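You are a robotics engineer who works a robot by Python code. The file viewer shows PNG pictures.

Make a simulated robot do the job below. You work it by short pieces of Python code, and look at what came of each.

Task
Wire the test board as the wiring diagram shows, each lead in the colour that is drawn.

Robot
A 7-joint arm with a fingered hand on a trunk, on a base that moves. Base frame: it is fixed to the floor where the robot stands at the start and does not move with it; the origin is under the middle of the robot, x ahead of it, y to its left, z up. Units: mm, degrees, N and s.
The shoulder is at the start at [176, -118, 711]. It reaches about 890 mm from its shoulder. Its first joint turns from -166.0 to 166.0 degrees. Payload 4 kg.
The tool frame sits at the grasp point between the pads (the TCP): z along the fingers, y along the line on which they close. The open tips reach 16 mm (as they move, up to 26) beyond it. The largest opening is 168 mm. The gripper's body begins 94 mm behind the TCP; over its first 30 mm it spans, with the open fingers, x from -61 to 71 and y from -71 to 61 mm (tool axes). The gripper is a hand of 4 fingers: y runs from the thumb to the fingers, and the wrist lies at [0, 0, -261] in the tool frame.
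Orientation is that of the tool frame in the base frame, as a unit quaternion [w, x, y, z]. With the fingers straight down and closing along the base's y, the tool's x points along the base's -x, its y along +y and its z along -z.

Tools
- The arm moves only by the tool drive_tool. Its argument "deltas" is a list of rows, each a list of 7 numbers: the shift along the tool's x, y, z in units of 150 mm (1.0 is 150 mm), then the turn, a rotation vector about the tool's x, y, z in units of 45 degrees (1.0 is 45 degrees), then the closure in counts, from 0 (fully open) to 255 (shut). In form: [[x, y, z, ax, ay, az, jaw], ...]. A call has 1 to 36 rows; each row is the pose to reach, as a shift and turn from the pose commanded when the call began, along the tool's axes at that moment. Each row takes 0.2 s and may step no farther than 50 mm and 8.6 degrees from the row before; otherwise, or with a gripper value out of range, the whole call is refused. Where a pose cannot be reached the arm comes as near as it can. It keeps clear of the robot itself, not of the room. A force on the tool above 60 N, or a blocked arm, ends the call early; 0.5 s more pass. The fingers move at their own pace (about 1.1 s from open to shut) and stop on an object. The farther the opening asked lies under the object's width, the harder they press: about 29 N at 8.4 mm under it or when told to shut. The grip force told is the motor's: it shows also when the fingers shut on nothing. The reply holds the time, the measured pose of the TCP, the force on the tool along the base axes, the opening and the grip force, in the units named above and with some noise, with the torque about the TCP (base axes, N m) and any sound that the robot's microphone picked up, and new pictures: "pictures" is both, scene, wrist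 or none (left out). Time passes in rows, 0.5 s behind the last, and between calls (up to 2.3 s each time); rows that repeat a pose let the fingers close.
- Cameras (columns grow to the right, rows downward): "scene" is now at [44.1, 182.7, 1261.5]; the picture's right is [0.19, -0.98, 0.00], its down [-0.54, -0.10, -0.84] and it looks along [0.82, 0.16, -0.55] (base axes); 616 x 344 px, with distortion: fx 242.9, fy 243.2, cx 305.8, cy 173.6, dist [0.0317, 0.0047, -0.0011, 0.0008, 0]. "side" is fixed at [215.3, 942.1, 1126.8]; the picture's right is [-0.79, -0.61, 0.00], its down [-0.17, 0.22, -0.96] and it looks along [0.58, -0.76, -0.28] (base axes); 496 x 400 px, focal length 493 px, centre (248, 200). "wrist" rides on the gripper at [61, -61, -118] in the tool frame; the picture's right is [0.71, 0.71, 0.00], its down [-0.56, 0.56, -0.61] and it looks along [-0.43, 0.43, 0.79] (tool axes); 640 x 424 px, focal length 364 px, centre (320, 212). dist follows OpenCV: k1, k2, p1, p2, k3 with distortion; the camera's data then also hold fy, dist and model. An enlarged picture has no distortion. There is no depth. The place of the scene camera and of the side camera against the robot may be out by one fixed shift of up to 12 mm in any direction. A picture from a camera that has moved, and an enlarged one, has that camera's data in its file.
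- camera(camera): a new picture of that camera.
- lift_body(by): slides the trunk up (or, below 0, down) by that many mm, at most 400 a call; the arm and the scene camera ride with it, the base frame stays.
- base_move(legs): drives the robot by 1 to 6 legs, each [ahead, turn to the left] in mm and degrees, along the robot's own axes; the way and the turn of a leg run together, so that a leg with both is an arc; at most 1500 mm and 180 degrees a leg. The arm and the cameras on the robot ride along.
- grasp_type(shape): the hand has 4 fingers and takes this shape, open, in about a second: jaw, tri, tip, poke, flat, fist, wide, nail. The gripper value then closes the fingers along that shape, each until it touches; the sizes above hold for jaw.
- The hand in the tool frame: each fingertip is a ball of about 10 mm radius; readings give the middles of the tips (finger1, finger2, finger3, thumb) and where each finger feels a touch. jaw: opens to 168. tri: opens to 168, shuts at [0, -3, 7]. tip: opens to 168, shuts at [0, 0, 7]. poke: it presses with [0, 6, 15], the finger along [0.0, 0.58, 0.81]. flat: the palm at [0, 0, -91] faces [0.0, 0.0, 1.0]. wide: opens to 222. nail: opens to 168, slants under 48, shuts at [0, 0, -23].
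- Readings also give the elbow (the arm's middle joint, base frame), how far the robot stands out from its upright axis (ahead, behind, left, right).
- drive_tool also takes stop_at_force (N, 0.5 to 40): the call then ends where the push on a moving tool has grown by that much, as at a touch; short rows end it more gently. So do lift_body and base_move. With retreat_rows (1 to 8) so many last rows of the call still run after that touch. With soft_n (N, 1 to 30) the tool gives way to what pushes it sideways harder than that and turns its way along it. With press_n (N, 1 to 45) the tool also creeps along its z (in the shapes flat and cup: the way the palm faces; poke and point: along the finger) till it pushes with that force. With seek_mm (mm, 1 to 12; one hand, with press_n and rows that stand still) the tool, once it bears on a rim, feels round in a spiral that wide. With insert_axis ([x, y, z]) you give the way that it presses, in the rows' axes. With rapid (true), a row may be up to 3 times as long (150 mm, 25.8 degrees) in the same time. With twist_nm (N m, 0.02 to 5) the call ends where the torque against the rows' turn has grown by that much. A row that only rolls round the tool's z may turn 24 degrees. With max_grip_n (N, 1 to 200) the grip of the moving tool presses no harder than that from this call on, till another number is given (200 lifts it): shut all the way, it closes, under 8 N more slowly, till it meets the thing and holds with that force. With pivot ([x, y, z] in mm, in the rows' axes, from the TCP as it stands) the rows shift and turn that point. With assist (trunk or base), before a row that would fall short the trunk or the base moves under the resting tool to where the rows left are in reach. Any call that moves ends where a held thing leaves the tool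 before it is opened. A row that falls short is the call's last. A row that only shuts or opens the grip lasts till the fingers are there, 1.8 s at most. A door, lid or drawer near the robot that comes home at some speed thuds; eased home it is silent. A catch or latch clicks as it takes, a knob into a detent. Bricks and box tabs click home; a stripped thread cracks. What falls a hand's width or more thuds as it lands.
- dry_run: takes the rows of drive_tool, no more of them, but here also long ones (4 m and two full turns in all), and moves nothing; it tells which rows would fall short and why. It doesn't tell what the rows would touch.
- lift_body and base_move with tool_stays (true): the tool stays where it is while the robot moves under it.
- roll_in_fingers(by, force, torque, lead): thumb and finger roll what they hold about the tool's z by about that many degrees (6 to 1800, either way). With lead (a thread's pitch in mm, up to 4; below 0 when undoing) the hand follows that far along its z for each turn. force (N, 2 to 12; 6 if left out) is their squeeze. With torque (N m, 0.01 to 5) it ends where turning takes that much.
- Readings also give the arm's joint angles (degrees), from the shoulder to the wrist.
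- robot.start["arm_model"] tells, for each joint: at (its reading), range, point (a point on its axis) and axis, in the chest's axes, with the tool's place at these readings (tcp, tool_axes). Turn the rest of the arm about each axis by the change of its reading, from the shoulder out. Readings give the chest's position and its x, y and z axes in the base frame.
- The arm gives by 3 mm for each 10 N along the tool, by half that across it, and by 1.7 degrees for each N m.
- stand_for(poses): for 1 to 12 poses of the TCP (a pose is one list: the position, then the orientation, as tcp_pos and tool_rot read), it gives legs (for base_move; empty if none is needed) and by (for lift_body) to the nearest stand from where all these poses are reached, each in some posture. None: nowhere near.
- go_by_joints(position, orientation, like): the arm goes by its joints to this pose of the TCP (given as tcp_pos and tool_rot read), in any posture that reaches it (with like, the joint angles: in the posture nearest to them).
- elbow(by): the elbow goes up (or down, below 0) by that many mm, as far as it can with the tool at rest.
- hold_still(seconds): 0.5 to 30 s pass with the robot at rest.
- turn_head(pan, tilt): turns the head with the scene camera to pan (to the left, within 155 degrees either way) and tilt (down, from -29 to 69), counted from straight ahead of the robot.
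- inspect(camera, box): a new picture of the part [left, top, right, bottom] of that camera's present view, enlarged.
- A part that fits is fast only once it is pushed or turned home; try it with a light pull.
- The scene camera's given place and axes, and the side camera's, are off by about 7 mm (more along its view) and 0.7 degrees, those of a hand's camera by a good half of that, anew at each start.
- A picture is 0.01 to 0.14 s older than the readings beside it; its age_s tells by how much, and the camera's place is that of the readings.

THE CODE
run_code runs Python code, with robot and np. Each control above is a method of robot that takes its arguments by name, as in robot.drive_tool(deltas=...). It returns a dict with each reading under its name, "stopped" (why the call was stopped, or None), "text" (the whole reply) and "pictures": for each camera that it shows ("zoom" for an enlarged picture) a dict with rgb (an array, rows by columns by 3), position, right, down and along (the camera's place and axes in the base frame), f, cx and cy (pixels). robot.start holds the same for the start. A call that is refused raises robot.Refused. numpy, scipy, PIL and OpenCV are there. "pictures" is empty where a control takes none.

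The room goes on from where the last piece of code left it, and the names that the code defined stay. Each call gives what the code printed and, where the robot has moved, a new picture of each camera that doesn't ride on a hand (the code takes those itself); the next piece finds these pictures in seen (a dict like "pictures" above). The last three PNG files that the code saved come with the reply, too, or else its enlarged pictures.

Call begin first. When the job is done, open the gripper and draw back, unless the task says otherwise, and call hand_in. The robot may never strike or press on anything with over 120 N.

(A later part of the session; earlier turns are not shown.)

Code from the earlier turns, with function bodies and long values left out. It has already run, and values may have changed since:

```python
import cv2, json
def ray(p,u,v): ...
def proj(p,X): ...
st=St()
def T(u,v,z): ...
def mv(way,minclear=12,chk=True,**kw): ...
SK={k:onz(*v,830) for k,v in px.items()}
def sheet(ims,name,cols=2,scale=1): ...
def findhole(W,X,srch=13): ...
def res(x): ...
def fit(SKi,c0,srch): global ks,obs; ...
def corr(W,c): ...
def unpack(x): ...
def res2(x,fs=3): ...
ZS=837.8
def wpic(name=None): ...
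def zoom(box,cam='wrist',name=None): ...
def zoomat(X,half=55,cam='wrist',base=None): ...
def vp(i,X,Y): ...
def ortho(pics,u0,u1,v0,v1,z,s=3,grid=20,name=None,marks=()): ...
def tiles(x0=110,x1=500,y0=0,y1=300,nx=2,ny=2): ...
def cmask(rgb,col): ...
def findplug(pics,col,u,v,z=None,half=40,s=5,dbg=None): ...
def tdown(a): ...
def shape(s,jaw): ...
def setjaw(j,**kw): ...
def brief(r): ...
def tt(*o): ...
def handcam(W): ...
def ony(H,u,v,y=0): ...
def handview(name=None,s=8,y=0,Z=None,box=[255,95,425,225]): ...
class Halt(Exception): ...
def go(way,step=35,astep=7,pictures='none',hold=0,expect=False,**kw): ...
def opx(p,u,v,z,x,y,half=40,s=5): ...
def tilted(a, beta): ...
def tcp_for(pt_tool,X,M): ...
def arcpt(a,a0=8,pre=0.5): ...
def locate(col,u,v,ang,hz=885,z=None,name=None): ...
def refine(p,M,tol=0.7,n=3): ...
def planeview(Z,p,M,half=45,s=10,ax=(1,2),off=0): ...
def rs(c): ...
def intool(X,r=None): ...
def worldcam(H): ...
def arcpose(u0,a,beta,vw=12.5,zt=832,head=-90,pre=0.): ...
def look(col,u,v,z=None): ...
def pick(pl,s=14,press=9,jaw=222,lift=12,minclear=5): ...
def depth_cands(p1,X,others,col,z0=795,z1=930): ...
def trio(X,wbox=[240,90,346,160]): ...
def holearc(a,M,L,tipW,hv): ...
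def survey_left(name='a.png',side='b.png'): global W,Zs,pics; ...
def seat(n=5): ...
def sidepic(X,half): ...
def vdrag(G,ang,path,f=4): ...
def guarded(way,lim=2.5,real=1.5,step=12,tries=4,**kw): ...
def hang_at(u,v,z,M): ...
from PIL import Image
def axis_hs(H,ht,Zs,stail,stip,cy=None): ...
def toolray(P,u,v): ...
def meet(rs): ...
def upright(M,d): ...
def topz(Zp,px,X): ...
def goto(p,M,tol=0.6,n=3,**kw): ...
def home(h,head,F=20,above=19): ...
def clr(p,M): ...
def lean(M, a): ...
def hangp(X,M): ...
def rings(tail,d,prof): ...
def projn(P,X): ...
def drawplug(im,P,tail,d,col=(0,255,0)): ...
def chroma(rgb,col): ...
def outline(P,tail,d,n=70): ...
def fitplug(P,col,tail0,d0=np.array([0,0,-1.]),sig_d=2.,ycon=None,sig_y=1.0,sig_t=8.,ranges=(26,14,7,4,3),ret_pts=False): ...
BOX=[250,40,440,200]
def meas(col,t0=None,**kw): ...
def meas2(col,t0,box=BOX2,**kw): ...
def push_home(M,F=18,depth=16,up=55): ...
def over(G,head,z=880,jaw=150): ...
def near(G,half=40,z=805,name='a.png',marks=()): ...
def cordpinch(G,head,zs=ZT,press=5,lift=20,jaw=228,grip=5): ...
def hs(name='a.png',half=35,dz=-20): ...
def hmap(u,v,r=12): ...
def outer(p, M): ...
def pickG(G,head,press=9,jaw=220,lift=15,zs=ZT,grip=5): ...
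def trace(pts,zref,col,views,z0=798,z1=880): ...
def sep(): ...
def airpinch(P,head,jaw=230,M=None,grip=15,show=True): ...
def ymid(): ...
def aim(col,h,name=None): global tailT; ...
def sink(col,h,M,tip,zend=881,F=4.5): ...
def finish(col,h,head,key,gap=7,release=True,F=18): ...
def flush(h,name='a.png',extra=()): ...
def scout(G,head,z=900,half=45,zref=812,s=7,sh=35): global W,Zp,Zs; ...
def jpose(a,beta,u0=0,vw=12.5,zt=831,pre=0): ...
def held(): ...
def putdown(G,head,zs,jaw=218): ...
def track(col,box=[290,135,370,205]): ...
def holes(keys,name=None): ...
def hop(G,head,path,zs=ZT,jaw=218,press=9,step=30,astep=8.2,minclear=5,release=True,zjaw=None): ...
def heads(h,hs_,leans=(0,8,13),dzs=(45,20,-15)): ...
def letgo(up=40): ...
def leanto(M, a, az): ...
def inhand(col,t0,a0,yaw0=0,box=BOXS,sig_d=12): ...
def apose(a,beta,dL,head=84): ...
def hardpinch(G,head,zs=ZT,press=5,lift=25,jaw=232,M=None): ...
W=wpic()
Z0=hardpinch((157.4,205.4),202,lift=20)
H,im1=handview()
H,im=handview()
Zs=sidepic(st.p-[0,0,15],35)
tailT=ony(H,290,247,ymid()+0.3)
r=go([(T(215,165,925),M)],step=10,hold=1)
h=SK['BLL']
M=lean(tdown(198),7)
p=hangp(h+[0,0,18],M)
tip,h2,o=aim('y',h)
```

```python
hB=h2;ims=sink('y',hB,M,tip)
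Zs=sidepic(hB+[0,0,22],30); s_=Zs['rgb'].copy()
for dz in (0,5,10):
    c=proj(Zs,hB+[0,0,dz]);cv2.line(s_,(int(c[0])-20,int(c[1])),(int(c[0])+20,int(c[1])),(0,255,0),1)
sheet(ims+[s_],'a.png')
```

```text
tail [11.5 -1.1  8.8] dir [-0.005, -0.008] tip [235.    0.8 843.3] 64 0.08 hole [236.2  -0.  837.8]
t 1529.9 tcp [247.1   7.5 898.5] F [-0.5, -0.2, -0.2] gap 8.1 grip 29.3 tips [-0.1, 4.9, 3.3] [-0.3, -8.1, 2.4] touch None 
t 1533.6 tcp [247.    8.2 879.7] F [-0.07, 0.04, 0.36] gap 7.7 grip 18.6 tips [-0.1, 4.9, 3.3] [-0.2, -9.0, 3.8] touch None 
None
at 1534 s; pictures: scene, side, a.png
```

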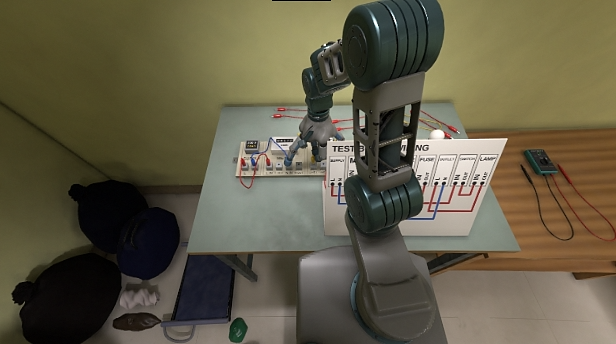

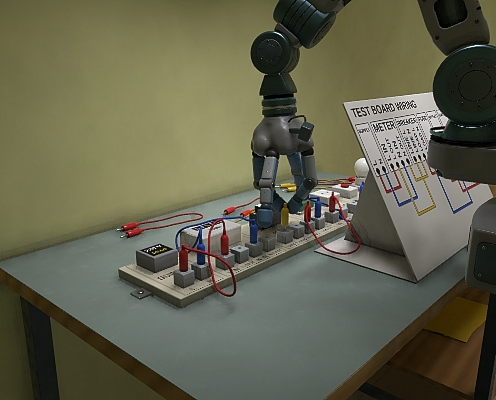

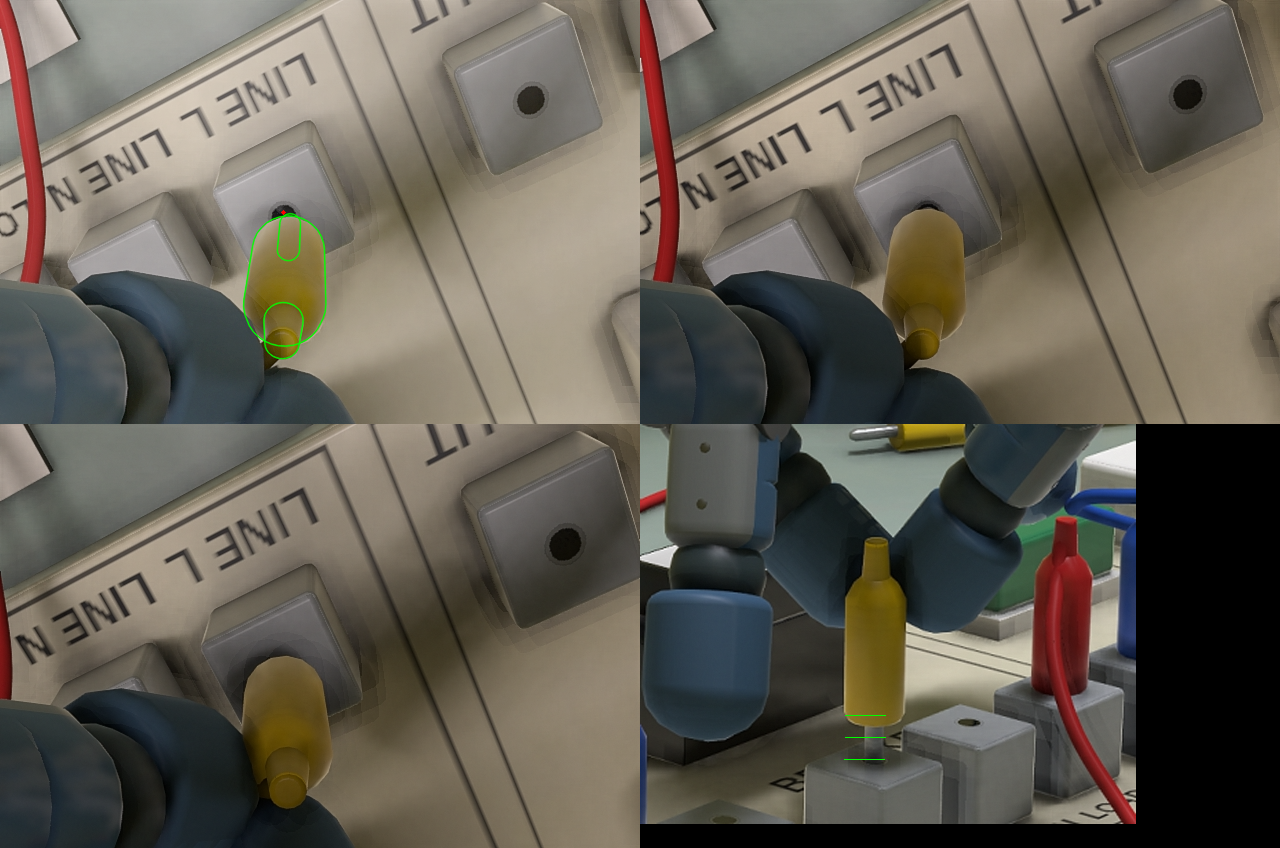

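```python
hB=T(236.2,0.6,ZS)
o1=finish('y',hB,200,'BLL',gap=8.5);flush(hB,extra=[o1])
```

```text
outer [[60, 44, 32], [50, 41, 32]]
tail [236.5   0.9 885.8] dir [0.013, -0.02] axis at pinch (tool) [1.1 1.9 6. ] 66 0.13
tail [234.2   2.6 885.7] dir [0.029, -0.012] axis at pinch (tool) [-0.4  1.1  6. ] 65 0.08
contact [0.  1.7 6.2] tips [-0.6  1.4  5.7] rel [0.6 0.3 0.5] grip 25.8 F [0.83, 0.07, 0.14]
t 1548.8 tcp [236.2  -0.  857.2] F [-0.3, -2.3, 3.6] gap 11.9 grip 26.1 tips [-0.2, 11.1, 4.3] [0.3, -11.7, 5.2] touch [None, [-1.6, 6.2, 5.0], None, [0.7, -5.7, 4.7]] 
went 10.0 stopped
clearance now (22, 'palm-card')
at 1553 s; pictures: scene, side, a.png
```

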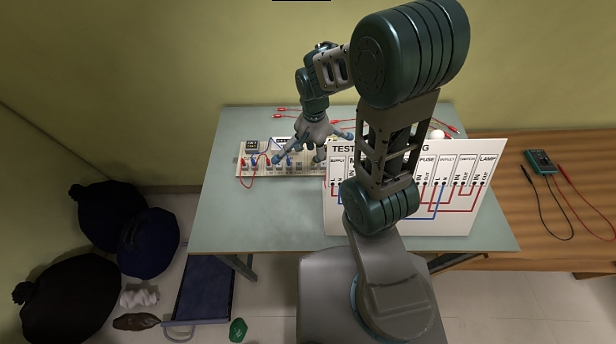

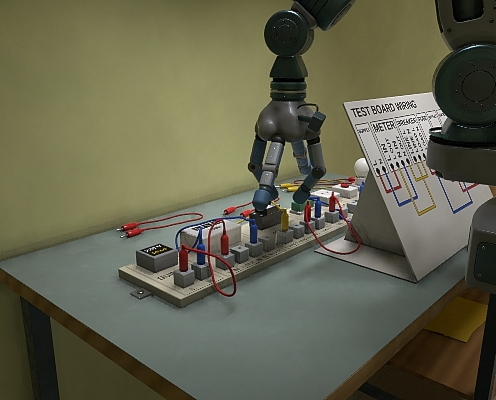

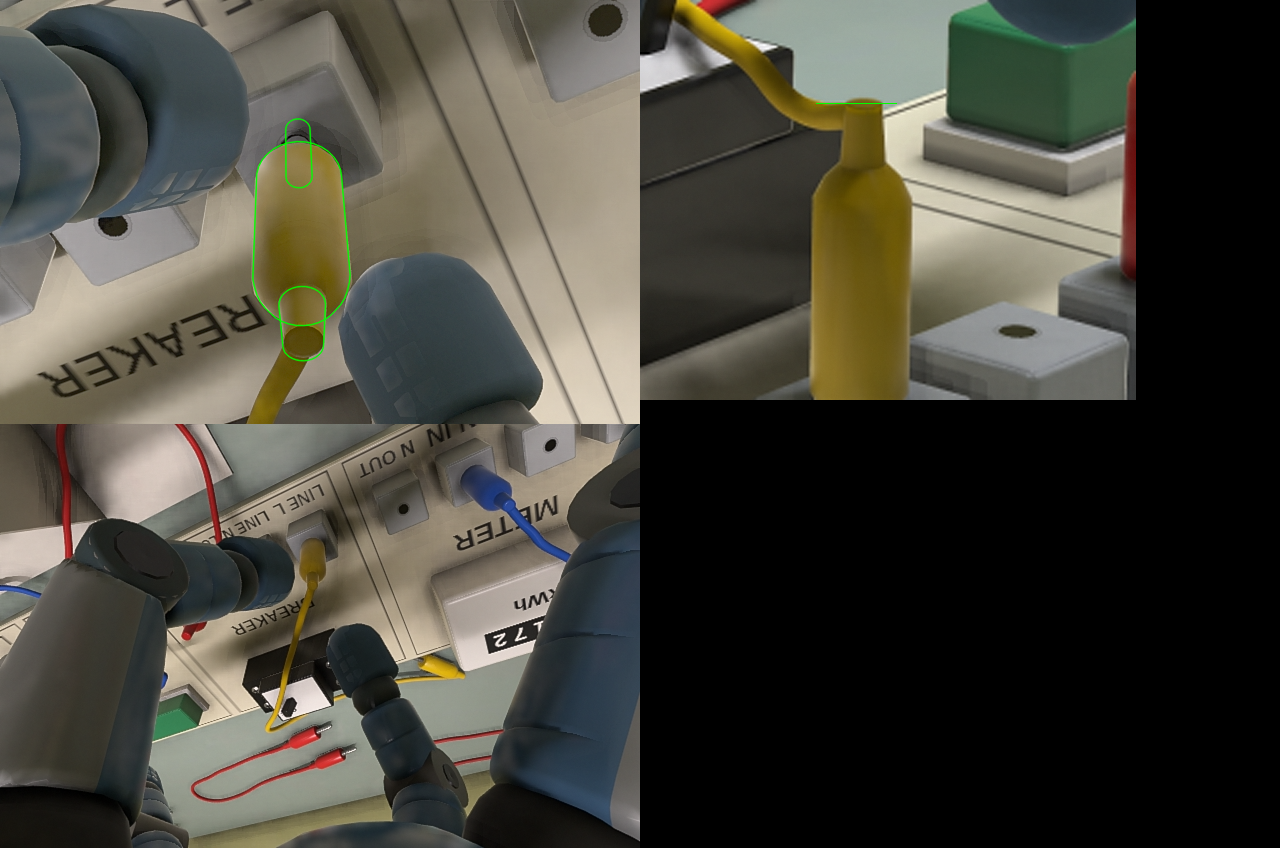

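```python
mv([(T(236,20,945),tdown(200),205),(T(200,130,945),tdown(200),205)],hold=2)
P=tiles(160,520,0,300,2,2)
ortho(P,100,380,50,250,806.3,s=4,name='a.png');sheet([P[0],sidepic(T(260,100,850),70)],'b.png')
```

```text
at 1554 s; pictures: scene, side, a.png, b.png
```

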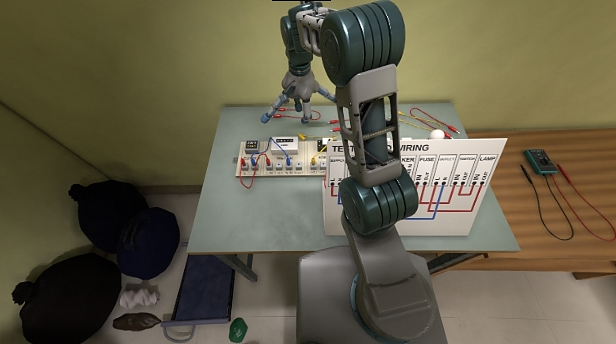

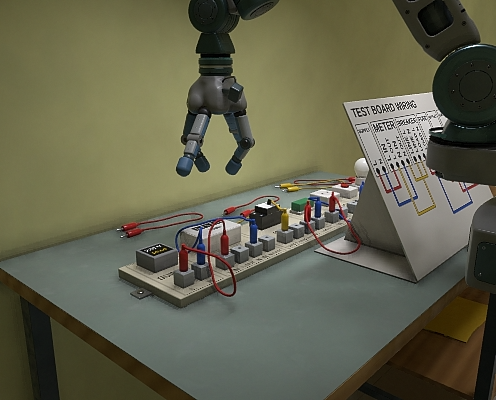

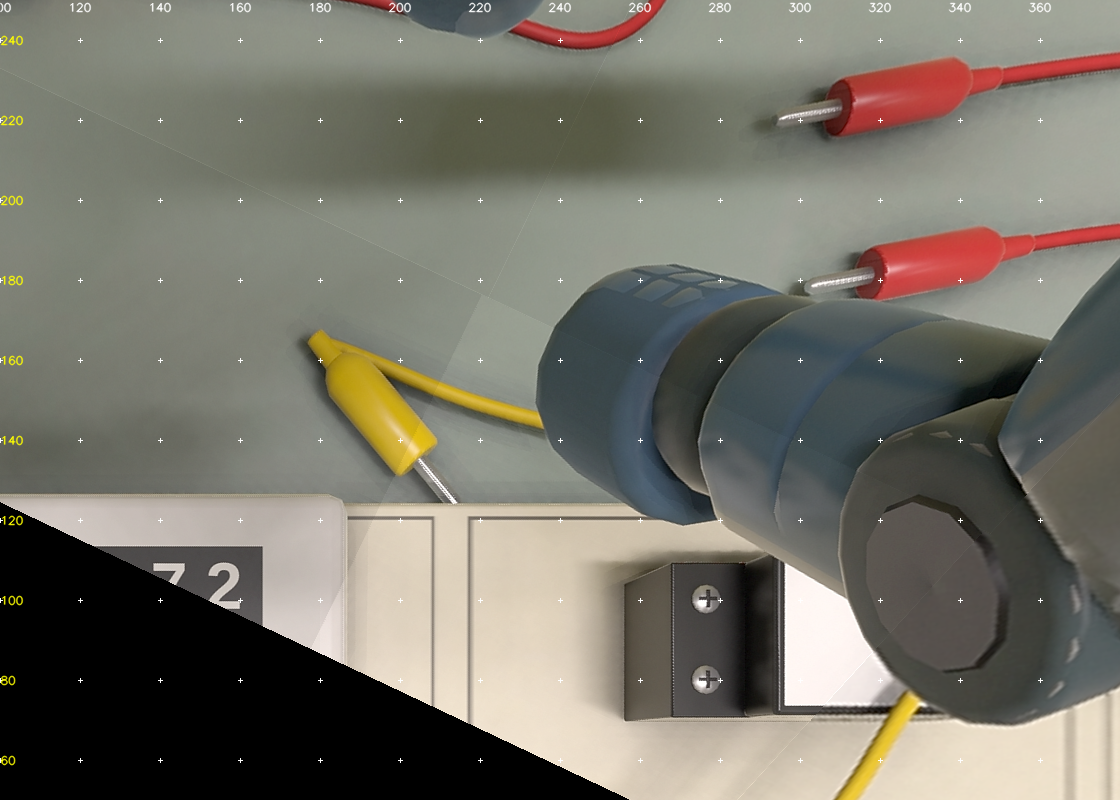

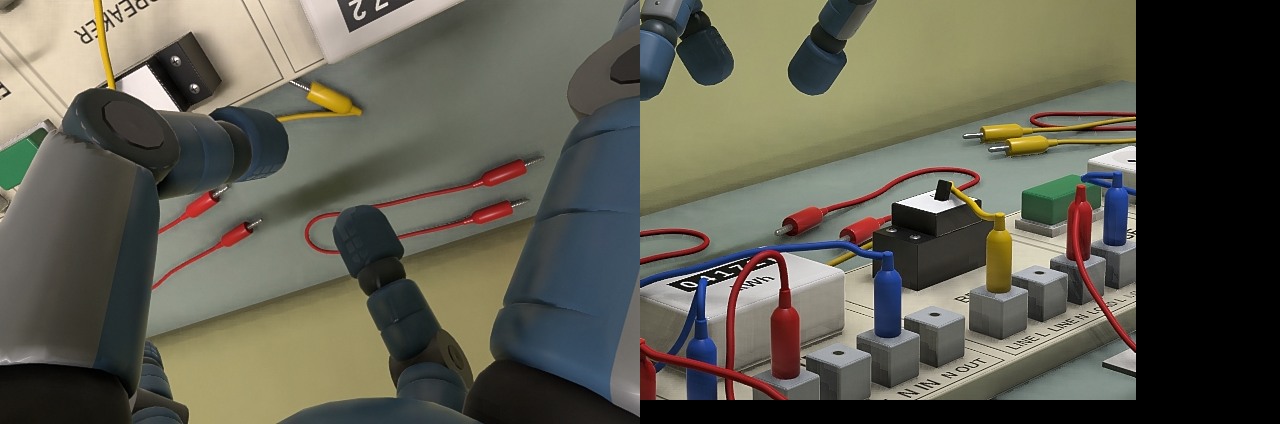

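```python
mv([(T(290,150,960),tdown(200),150)],hold=2);Wa=wpic();Za=zoomat(T(290,110,840),170,base=Wa)
mv([(T(330,110,960),tdown(160),150)],hold=2);Wb=wpic();Zb=zoomat(T(290,110,840),170,base=Wb)
sheet([Wa,Za,Wb,Zb],'a.png')
```

```text
at 1557 s; pictures: scene, side, a.png
```

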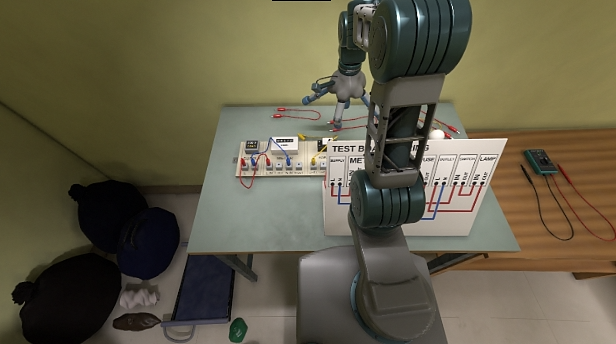

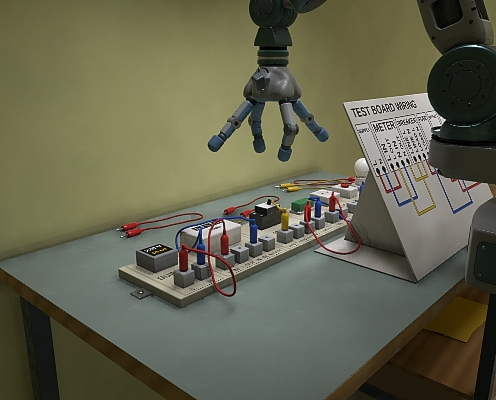

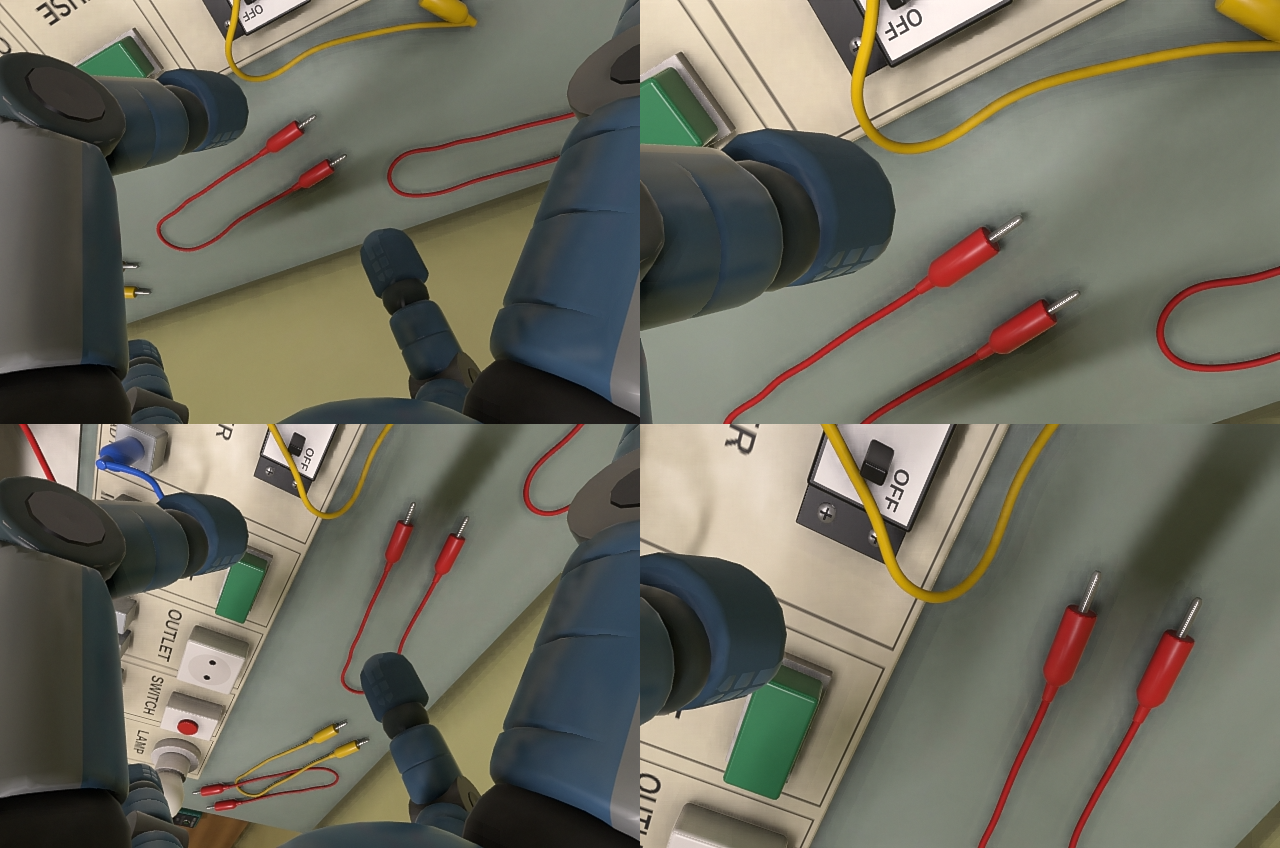

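```python
def tracepx(P,pts,views,col,z0=798,z1=900):
    for (x,y) in pts:
        o,d=ray(P,x,y);print((x,y),depth_cands(P,o+d*100,views,col,z0,z1))
tracepx(Zb,[(192,5),(210,45),(228,85),(245,120),(262,155),(280,174),(300,177),(325,168),(350,130),(368,80),(390,35),(405,8)],[Za],'y')
```

```text
(192, 5) []
(210, 45) []
(228, 85) [[306.3, 86.5, 848.8]]
(245, 120) [[313.5, 95.2, 848.8]]
(262, 155) [[321.2, 104.4, 848.8]]
(280, 174) [[324.4, 112.3, 848.8]]
(300, 177) [[322.5, 118.6, 848.8]]
(325, 168) [[316.4, 124.7, 848.8]]
(350, 130) [[302.0, 126.1, 850.5]]
(368, 80) [[285.6, 122.4, 858.8]]
(390, 35) [[272.4, 121.1, 864.2]]
(405, 8) [[263.8, 117.1, 885.8]]
at 1557 s; pictures: none, as the robot has not moved
```

```python
_cm=cmask
def cmask(rgb,col):
    if col=='y': return chroma(rgb,'y')>0.24
    return _cm(rgb,col)
tracepx(Zb,[(192,5),(210,45),(228,85),(245,120),(262,155),(280,174),(300,177),(325,168),(350,130),(368,80),(390,35),(405,8)],[Za],'y')
```

```text
(192, 5) []
(210, 45) []
(228, 85) [[306.3, 86.5, 848.8]]
(245, 120) [[313.5, 95.2, 848.8]]
(262, 155) [[321.2, 104.4, 848.8]]
(280, 174) [[324.4, 112.3, 848.8]]
(300, 177) [[322.5, 118.6, 848.8]]
(325, 168) [[316.4, 124.7, 848.8]]
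(350, 130) [[299.4, 123.6, 862.0]]
(368, 80) [[283.2, 119.1, 874.8]]
(390, 35) [[272.4, 121.1, 864.2]]
(405, 8) [[263.8, 117.1, 885.8]]
at 1557 s; pictures: none, as the robot has not moved
```

```python
mv([(T(270,190,960),tdown(160),150)],hold=2);Wa=wpic();Za=zoomat(T(280,110,840),200,base=Wa)
tracepx(Zb,[(192,5),(210,45),(228,85),(245,120),(262,155),(280,174),(300,177),(325,168),(350,130),(368,80),(390,35),(405,8)],[Za],'y')
sheet([Wa,Za],'a.png')
```

```text
(192, 5) [[288.5, 69.8, 862.2]]
(210, 45) [[295.9, 77.7, 860.5]]
(228, 85) [[304.3, 86.3, 856.8]]
(245, 120) []
(262, 155) []
(280, 174) []
(300, 177) []
(325, 168) []
(350, 130) []
(368, 80) [[291.8, 130.4, 819.2]]
(390, 35) [[277.4, 131.8, 811.2], [276.8, 130.6, 817.2]]
(405, 8) [[268.3, 132.0, 812.5]]
at 1558 s; pictures: scene, side, a.png
```

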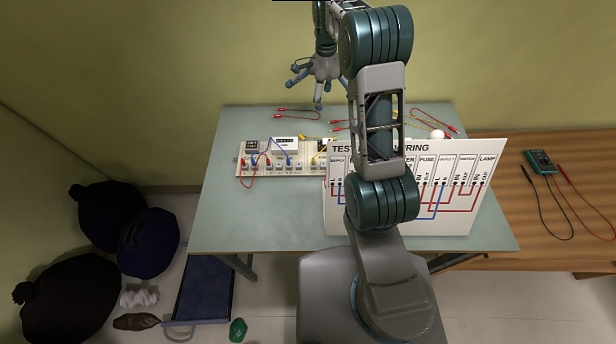

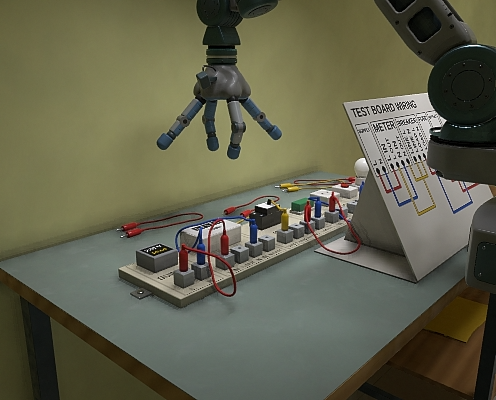

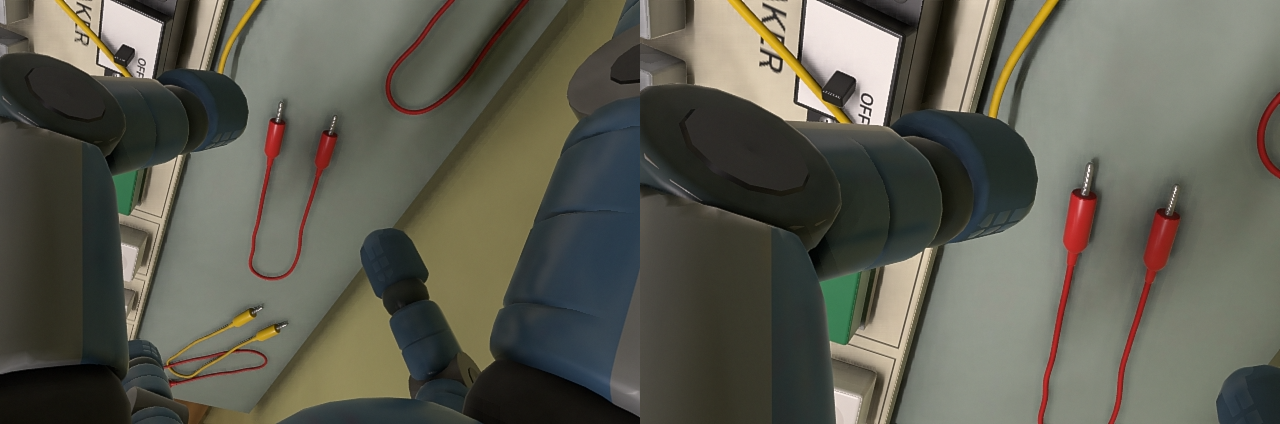

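```python
mv([(T(222,160,930),tdown(178),246)],hold=1)
vdrag((221,149.5),178,[(224,170,185),(232,195,200),(240,215,210)],f=4)
mv([(T(205,190,915),tdown(195),205)],hold=2)
P=tiles(160,520,0,300,2,2)
ortho(P,120,340,100,270,806.3,s=4.5,name='a.png');Image.fromarray(P[0]['rgb']).save('b.png')
```

```text
t 1563.5 tcp [222.2 150.6 817.6] F [-0.2, -0.6, 1.7] gap 6.1 grip 0.0 tips [-0.6, 12.9, 5.5] [0.2, -12.8, 6.6] touch [None, None, None, [1.1, -12.1, 18.1]] 
t 1566.6 tcp [237.5 213.4 817.9] F [-2.1, 1.1, 5.1] gap 5.9 grip 0.1 tips [-0.6, 12.9, 5.5] [0.2, -12.8, 6.6] touch [None, [-4.5, 12.2, 17.8], None, [-1.9, -12.7, 18.1]]
at 1569 s; pictures: scene, side, a.png, b.png
```

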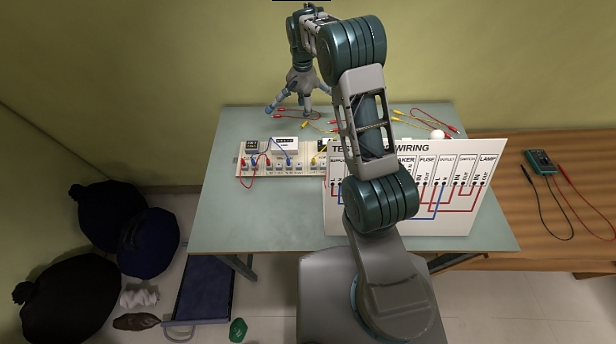

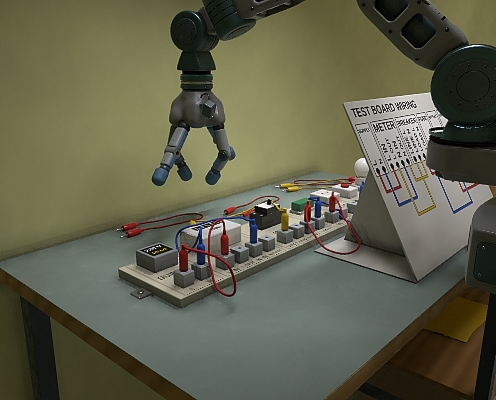

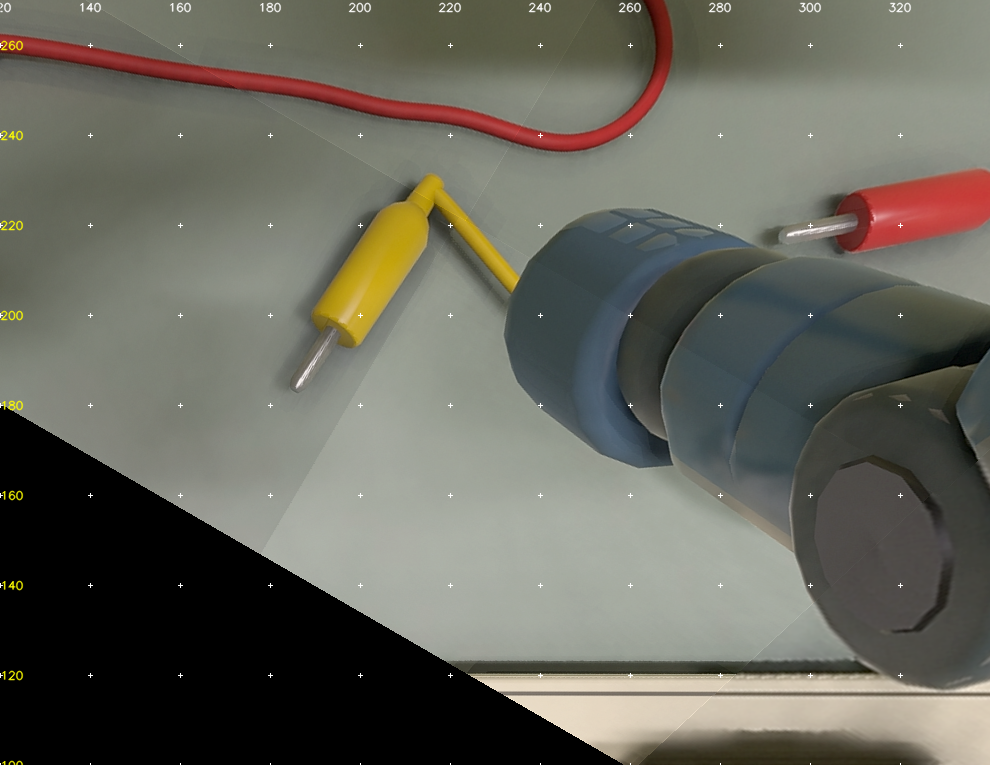

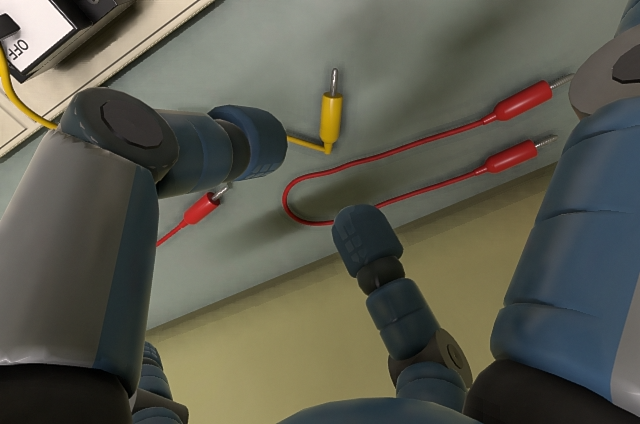

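```python
def nudge(path,z=819.5,jaw=246):
    u,v,a=path[0];M=tdown(a);print('outer',outer(T(u,v,z),M))
    mv([(T(u,v,max(865,min(st.p[2],900))),M,jaw)],hold=1,max_grip_n=200,minclear=5)
    guarded([(T(u,v,z+3),M,jaw)],step=6,minclear=5);refine(T(u,v,z),M,1,2)
    r=go([(T(u,v,z),tdown(a)) for u,v,a in path[1:]],step=4,astep=4,stop_at_force=4,expect=True);brief(r);print(r['stopped'])
    go([(st.p+[0,0,50],None)],step=15)
nudge([(211,181,150),(192,194,140),(180,208,125)])
M=tdown(130);mv([(T(222,218,872),M,225)],hold=2);refine(T(222,218,872),M,1,2)
scout((215,220),130,half=45,zref=806,s=8,sh=30);Image.fromarray(W['rgb']).save('b.png')
```

```text
outer [[22, 13, 4], [10, 2, 4]]
t 1578.3 tcp [185.6 201.9 820.6] F [0.9, 0.7, 0.6] gap 5.7 grip 0.2 tips [0.9, 12.0, 6.5] [-1.0, -13.2, 6.5] touch [None, None, [-133.6, -5.7, -9.3], None] 
stopped in row 10: the force on the tool changed by as much as was asked; the commanded pose now lies on the row's line, as far along as the tool got
at 1580 s; pictures: scene, side, a.png, b.png
```

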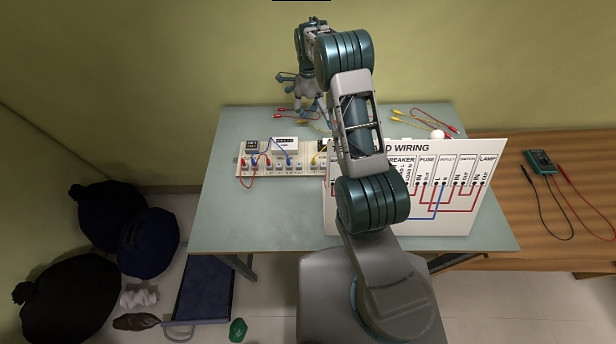

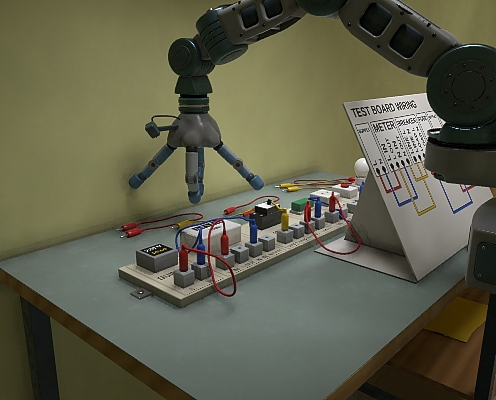

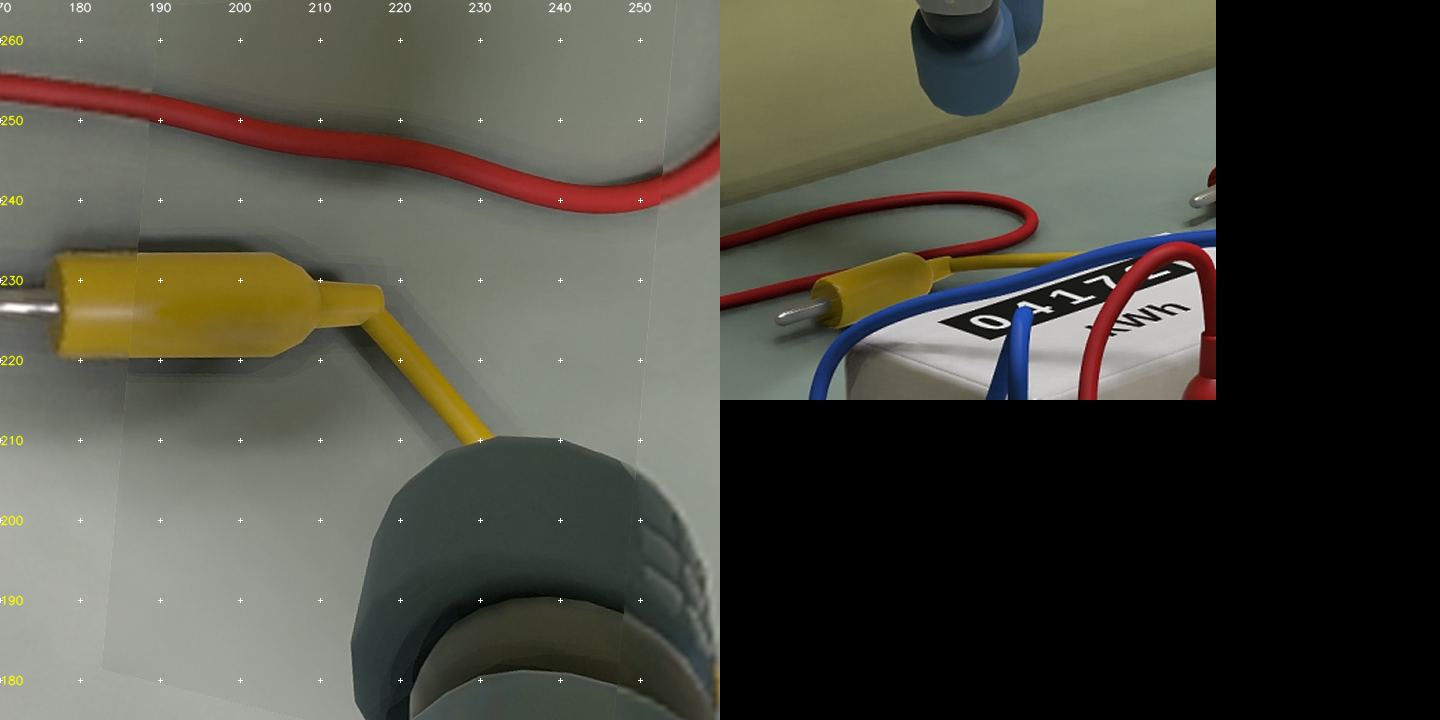

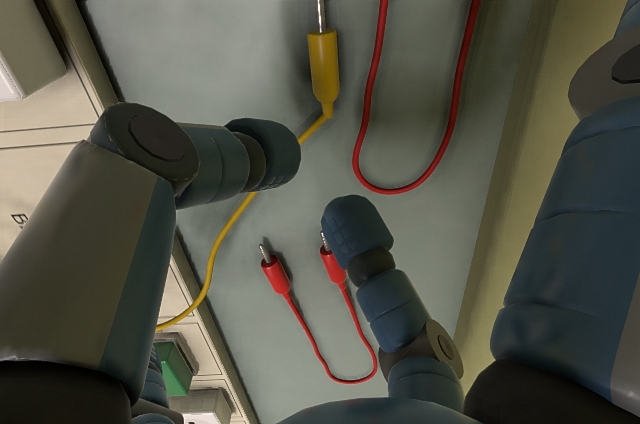

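```python
Z0=hardpinch((223.4,217.0),133,lift=20)
H,im1=handview();M=tdown(140)
r=go([(T(215,214,855),M),(T(208,205,874),M)],step=6,hold=4);brief(r);print(sep())
H,im=handview();Zs=sidepic(st.p-[0,0,15],35);sheet([Z0,im1,im,Zs],'a.png')
```

```text
outer [[20, 11, 2], [11, 11, 2]]
t 1586.1 tcp [223.2 216.2 818.7] F [-1.6, 0.3, 0.3] gap 16.0 grip 0.0 tips [-0.3, 17.2, 7.4] [0.0, -16.5, 5.6] touch [None, [2.6, 17.0, 17.8], None, None] 
t 1588.9 tcp [223.6 215.3 813.6] F [-0.62, -0.01, 5.1] gap 13.8 grip 27.4 tips [-0.5, 5.7, 1.6] [0.2, -8.0, 1.7] touch None 
t 1589.7 tcp [223.4 215.4 813.7] F [-0.7, 0.13, 4.71] gap 13.4 grip 29.2 tips [-0.5, 5.7, 1.6] [0.2, -8.0, 1.7] touch None 
t 1591.0 tcp [223.8 217.  831.1] F [-0.1, -0.7, -0.4] gap 13.3 grip 28.8 tips [0.4, 5.3, 0.6] [0.2, -8.0, 1.7] touch None 
sep 13.3
t 1593.6 tcp [208.1 204.7 873.2] F [0.0, 0.02, 0.25] gap 13.3 grip 29.6 tips [0.4, 5.3, 0.6] [0.2, -8.0, 1.7] touch None 
13.3
at 1594 s; pictures: scene, side, a.png
```

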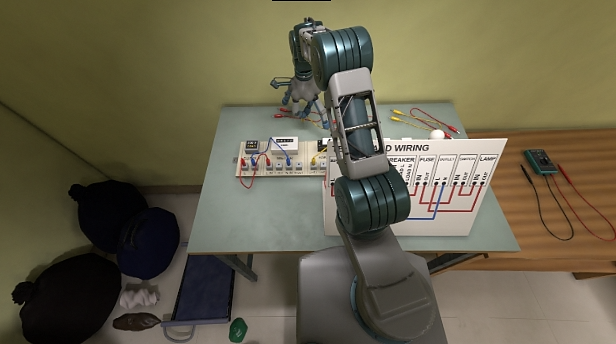

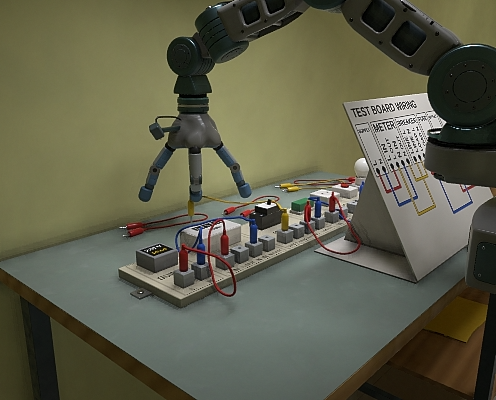

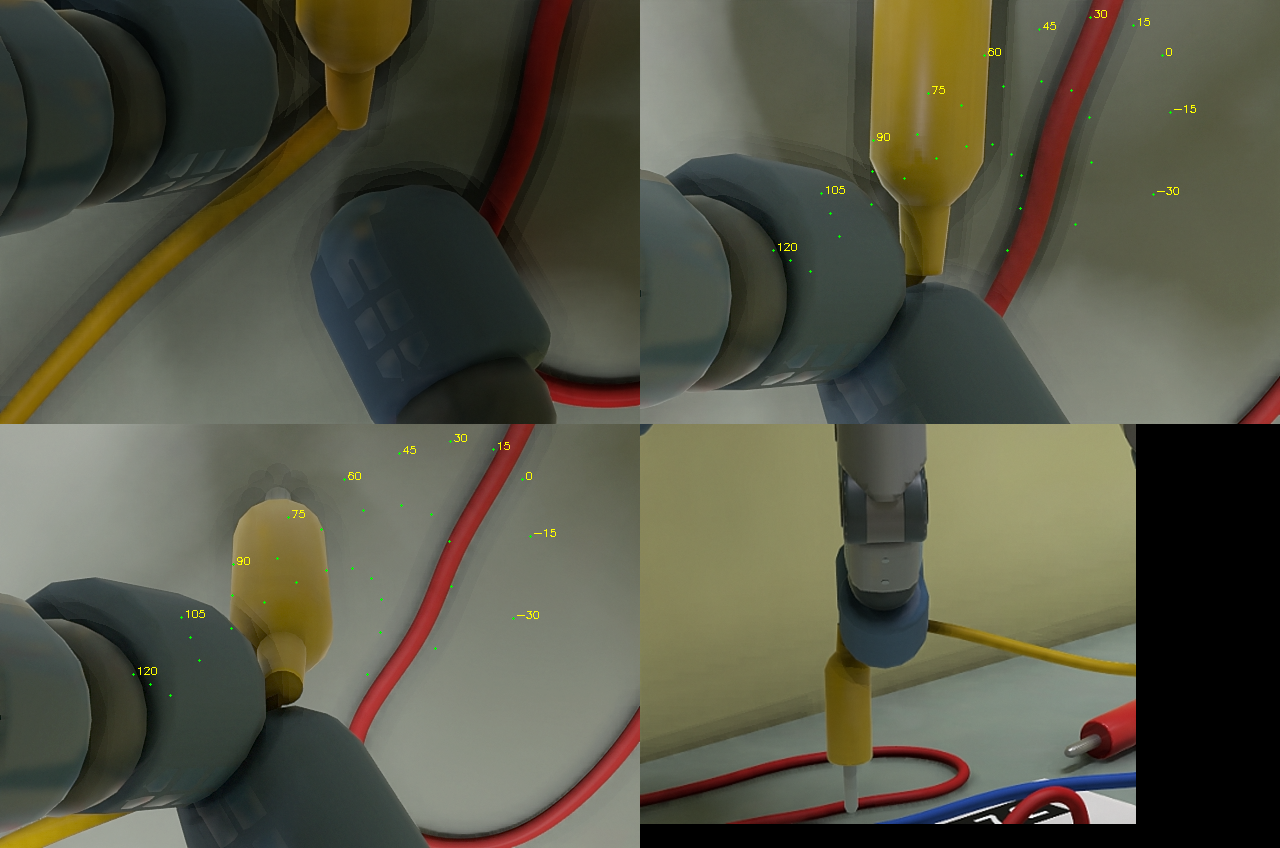

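```python
tailT=ony(H,284,262,ymid()+0.3);print(tailT)
h=SK['MLO'];M=tdown(205)
mv([(T(215,185,930),tdown(160)),(T(205,140,1070),tdown(185))],step=12,astep=5,hold=1);brief(st.r)
Z1=sidepic(T(230,70,950),130)
assert st.r['grip_force']>22
p=hangp(h+[0,0,62],M)
mv([(T(140,50,1060),M),(p,M)],step=12,astep=5,hold=4);brief(st.r)
sheet([Z1,sidepic(T(170,30,890),100),zoom(BOX),wpic()],'a.png')
```

```text
[10.4 -1.   5.8]
t 1597.9 tcp [ 206.   140.4 1069. ] F [0.0, 1.0, -0.3] gap 13.3 grip 28.7 tips [0.4, 5.3, 0.6] [0.2, -8.0, 1.7] touch None 
t 1603.1 tcp [127.1   3.8 963.4] F [0.03, -0.26, 0.07] gap 13.3 grip 29.1 tips [0.4, 5.3, 0.6] [0.2, -8.0, 1.7] touch None
at 1603 s; pictures: scene, side, a.png
```

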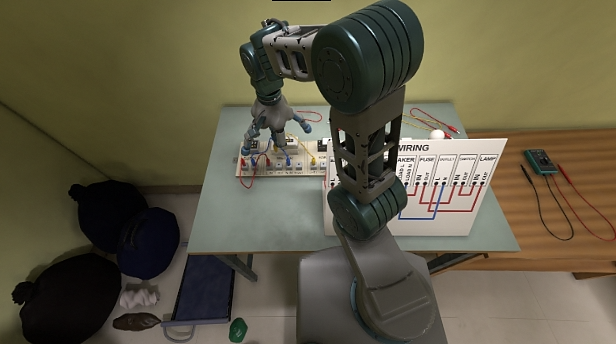

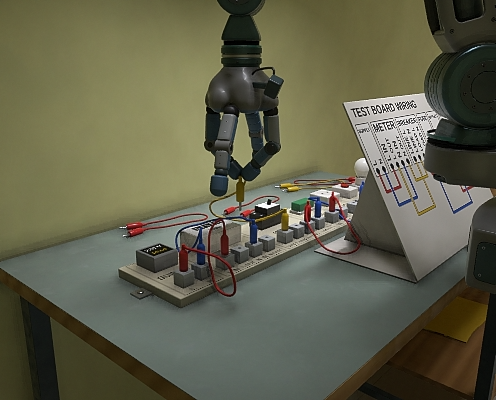

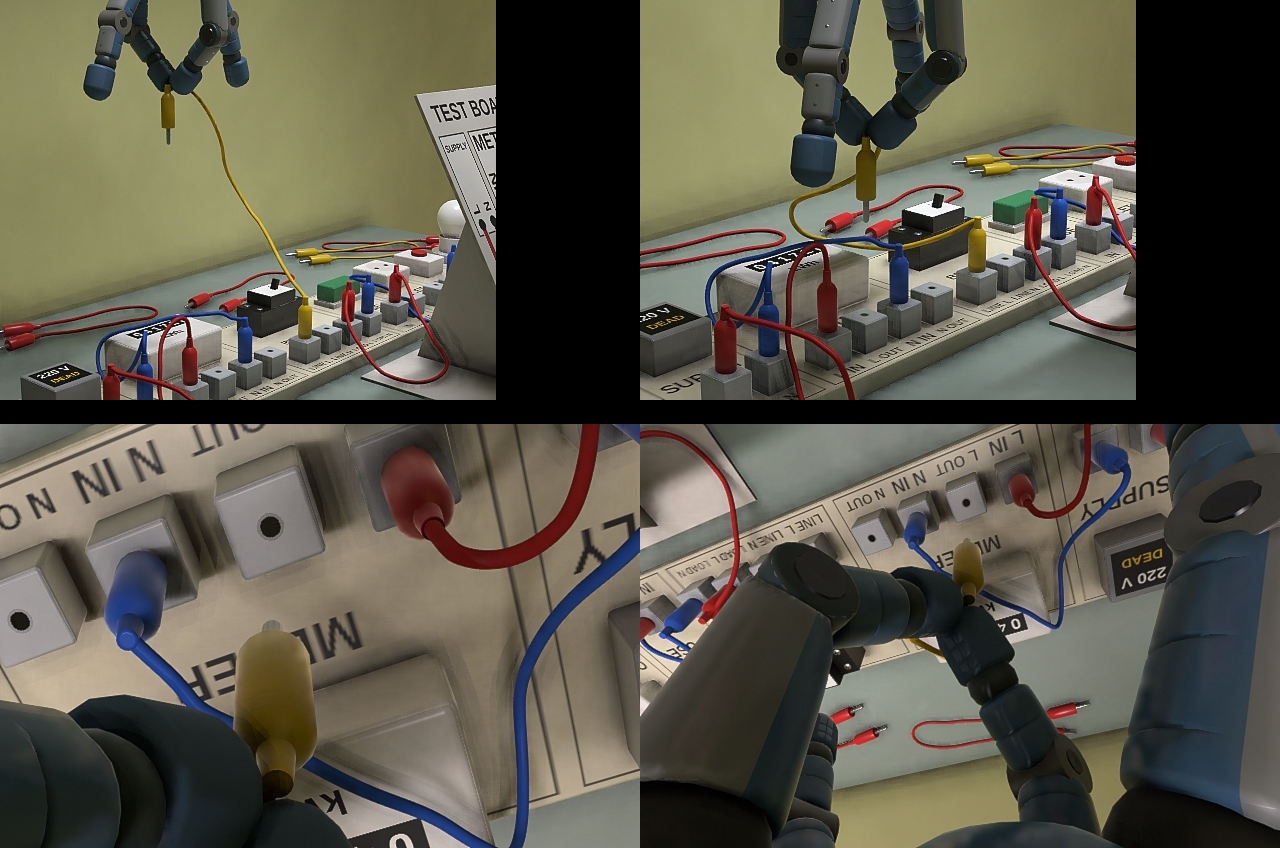

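```python
p=hangp(h+[0,0,18],M);mv([(p,M)],step=8,hold=4);brief(st.r)
tip,h2,o=aim('y',h);assert np.linalg.norm((h2-h)[:2])<4 and np.linalg.norm((tip-h)[:2])<7
hM=h2;ims=sink('y',hM,M,tip,zend=879)
Zs=sidepic(hM+[0,0,22],30); s_=Zs['rgb'].copy()
for dz in (0,5,10):
    c=proj(Zs,hM+[0,0,dz]);cv2.line(s_,(int(c[0])-20,int(c[1])),(int(c[0])+20,int(c[1])),(0,255,0),1)
sheet(ims+[s_],'a.png')
```

```text
t 1605.2 tcp [128.7   6.  915.7] F [0.11, 0.31, -0.16] gap 13.3 grip 29.1 tips [0.4, 5.3, 0.6] [0.2, -8.0, 1.7] touch None 
tail [10.3 -0.8  7.2] dir [0.008, 0.007] tip [120.2   1.4 853. ] 58 0.06 hole [118.6   0.2 837.8]
tail [10.  -0.7  7.5] dir [0.005, 0.006] tip [118.7   0.9 842.6] 57 0.06 hole [118.4   0.5 837.8]
t 1613.7 tcp [126.4   2.2 895.5] F [-0.2, -0.5, -0.2] gap 13.3 grip 28.7 tips [0.4, 5.3, 0.6] [0.2, -8.0, 1.7] touch None 
t 1616.8 tcp [128.1   6.5 882.9] F [1.5, 0.4, 1.5] gap 13.1 grip 28.7 tips [-0.2, 2.8, -0.5] [0.2, -8.0, 1.7] touch None 
stopped in row 13: the force on the tool changed by as much as was asked; the commanded pose now lies on the row's line, as far along as the tool got
at 1617 s; pictures: scene, side, a.png
```

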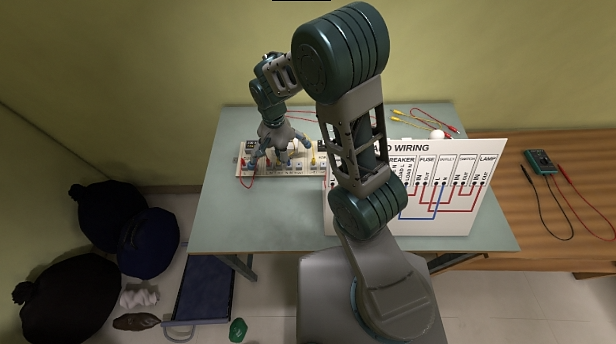

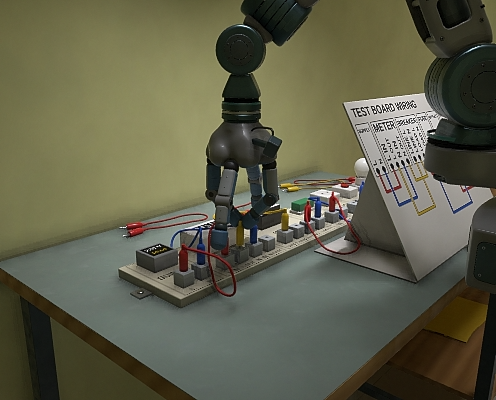

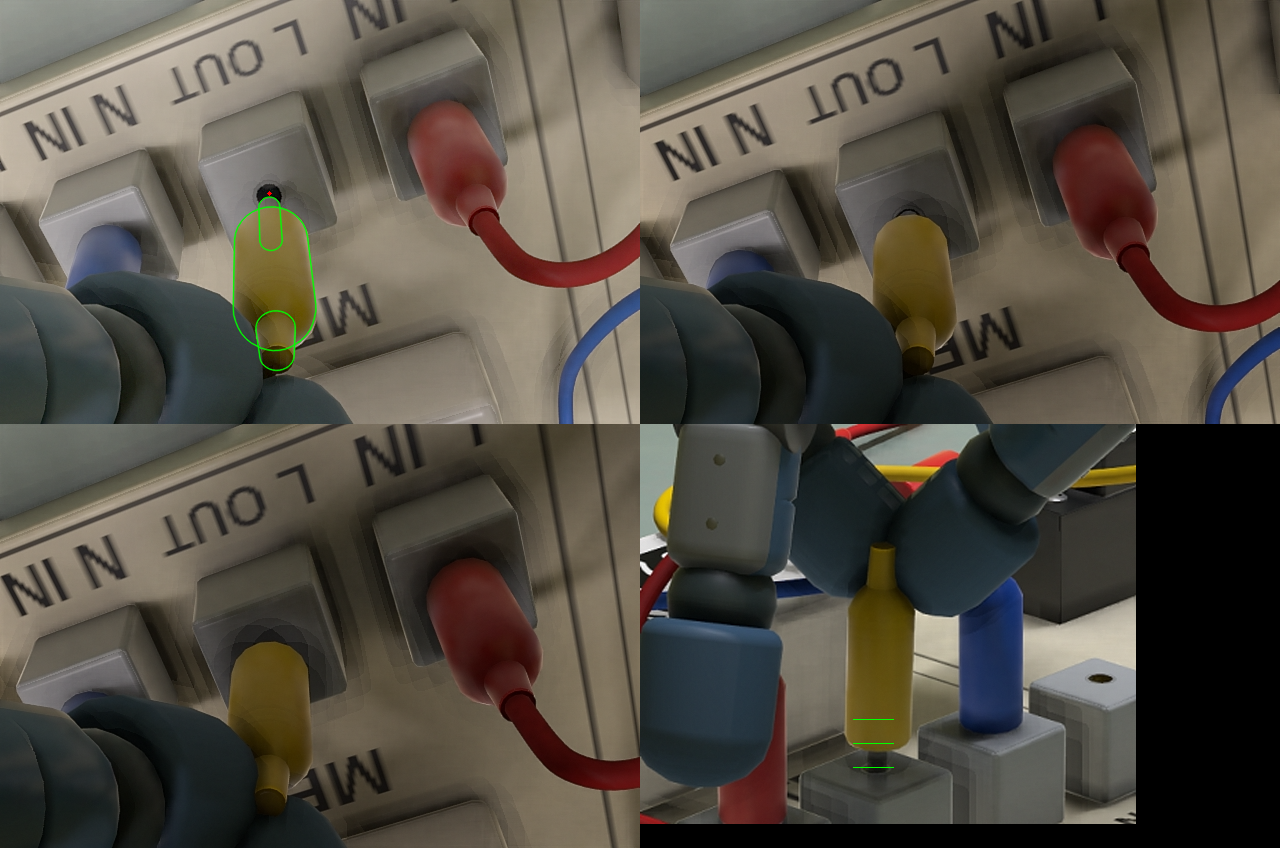

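```python
hM=T(118.6,0.4,ZS)
o1=finish('y',hM,203,'MLO',gap=4.5);flush(hM,extra=[o1])
```

```text
outer [[62, 53, 35], [50, 41, 32]]
tail [120.5  -0.5 882.6] dir [-0.012, 0.0] axis at pinch (tool) [-0.6 -1.   6. ] 64 0.11
contact [0.2 1.4 5.8] tips [-0.2  2.   5.8] rel [ 0.4 -0.6  0. ] grip 26.1 F [-2.38, -0.71, 0.44]
t 1628.3 tcp [119.7  -0.3 858.3] F [-3.6, -1.4, 3.8] gap 8.9 grip 26.3 tips [0.2, 12.8, 5.9] [-0.3, -10.8, 5.8] touch [None, [-1.0, 6.5, 4.9], None, [1.5, -4.7, 6.7]] 
went 6.7 stopped
at 1632 s; pictures: scene, side, a.png
```

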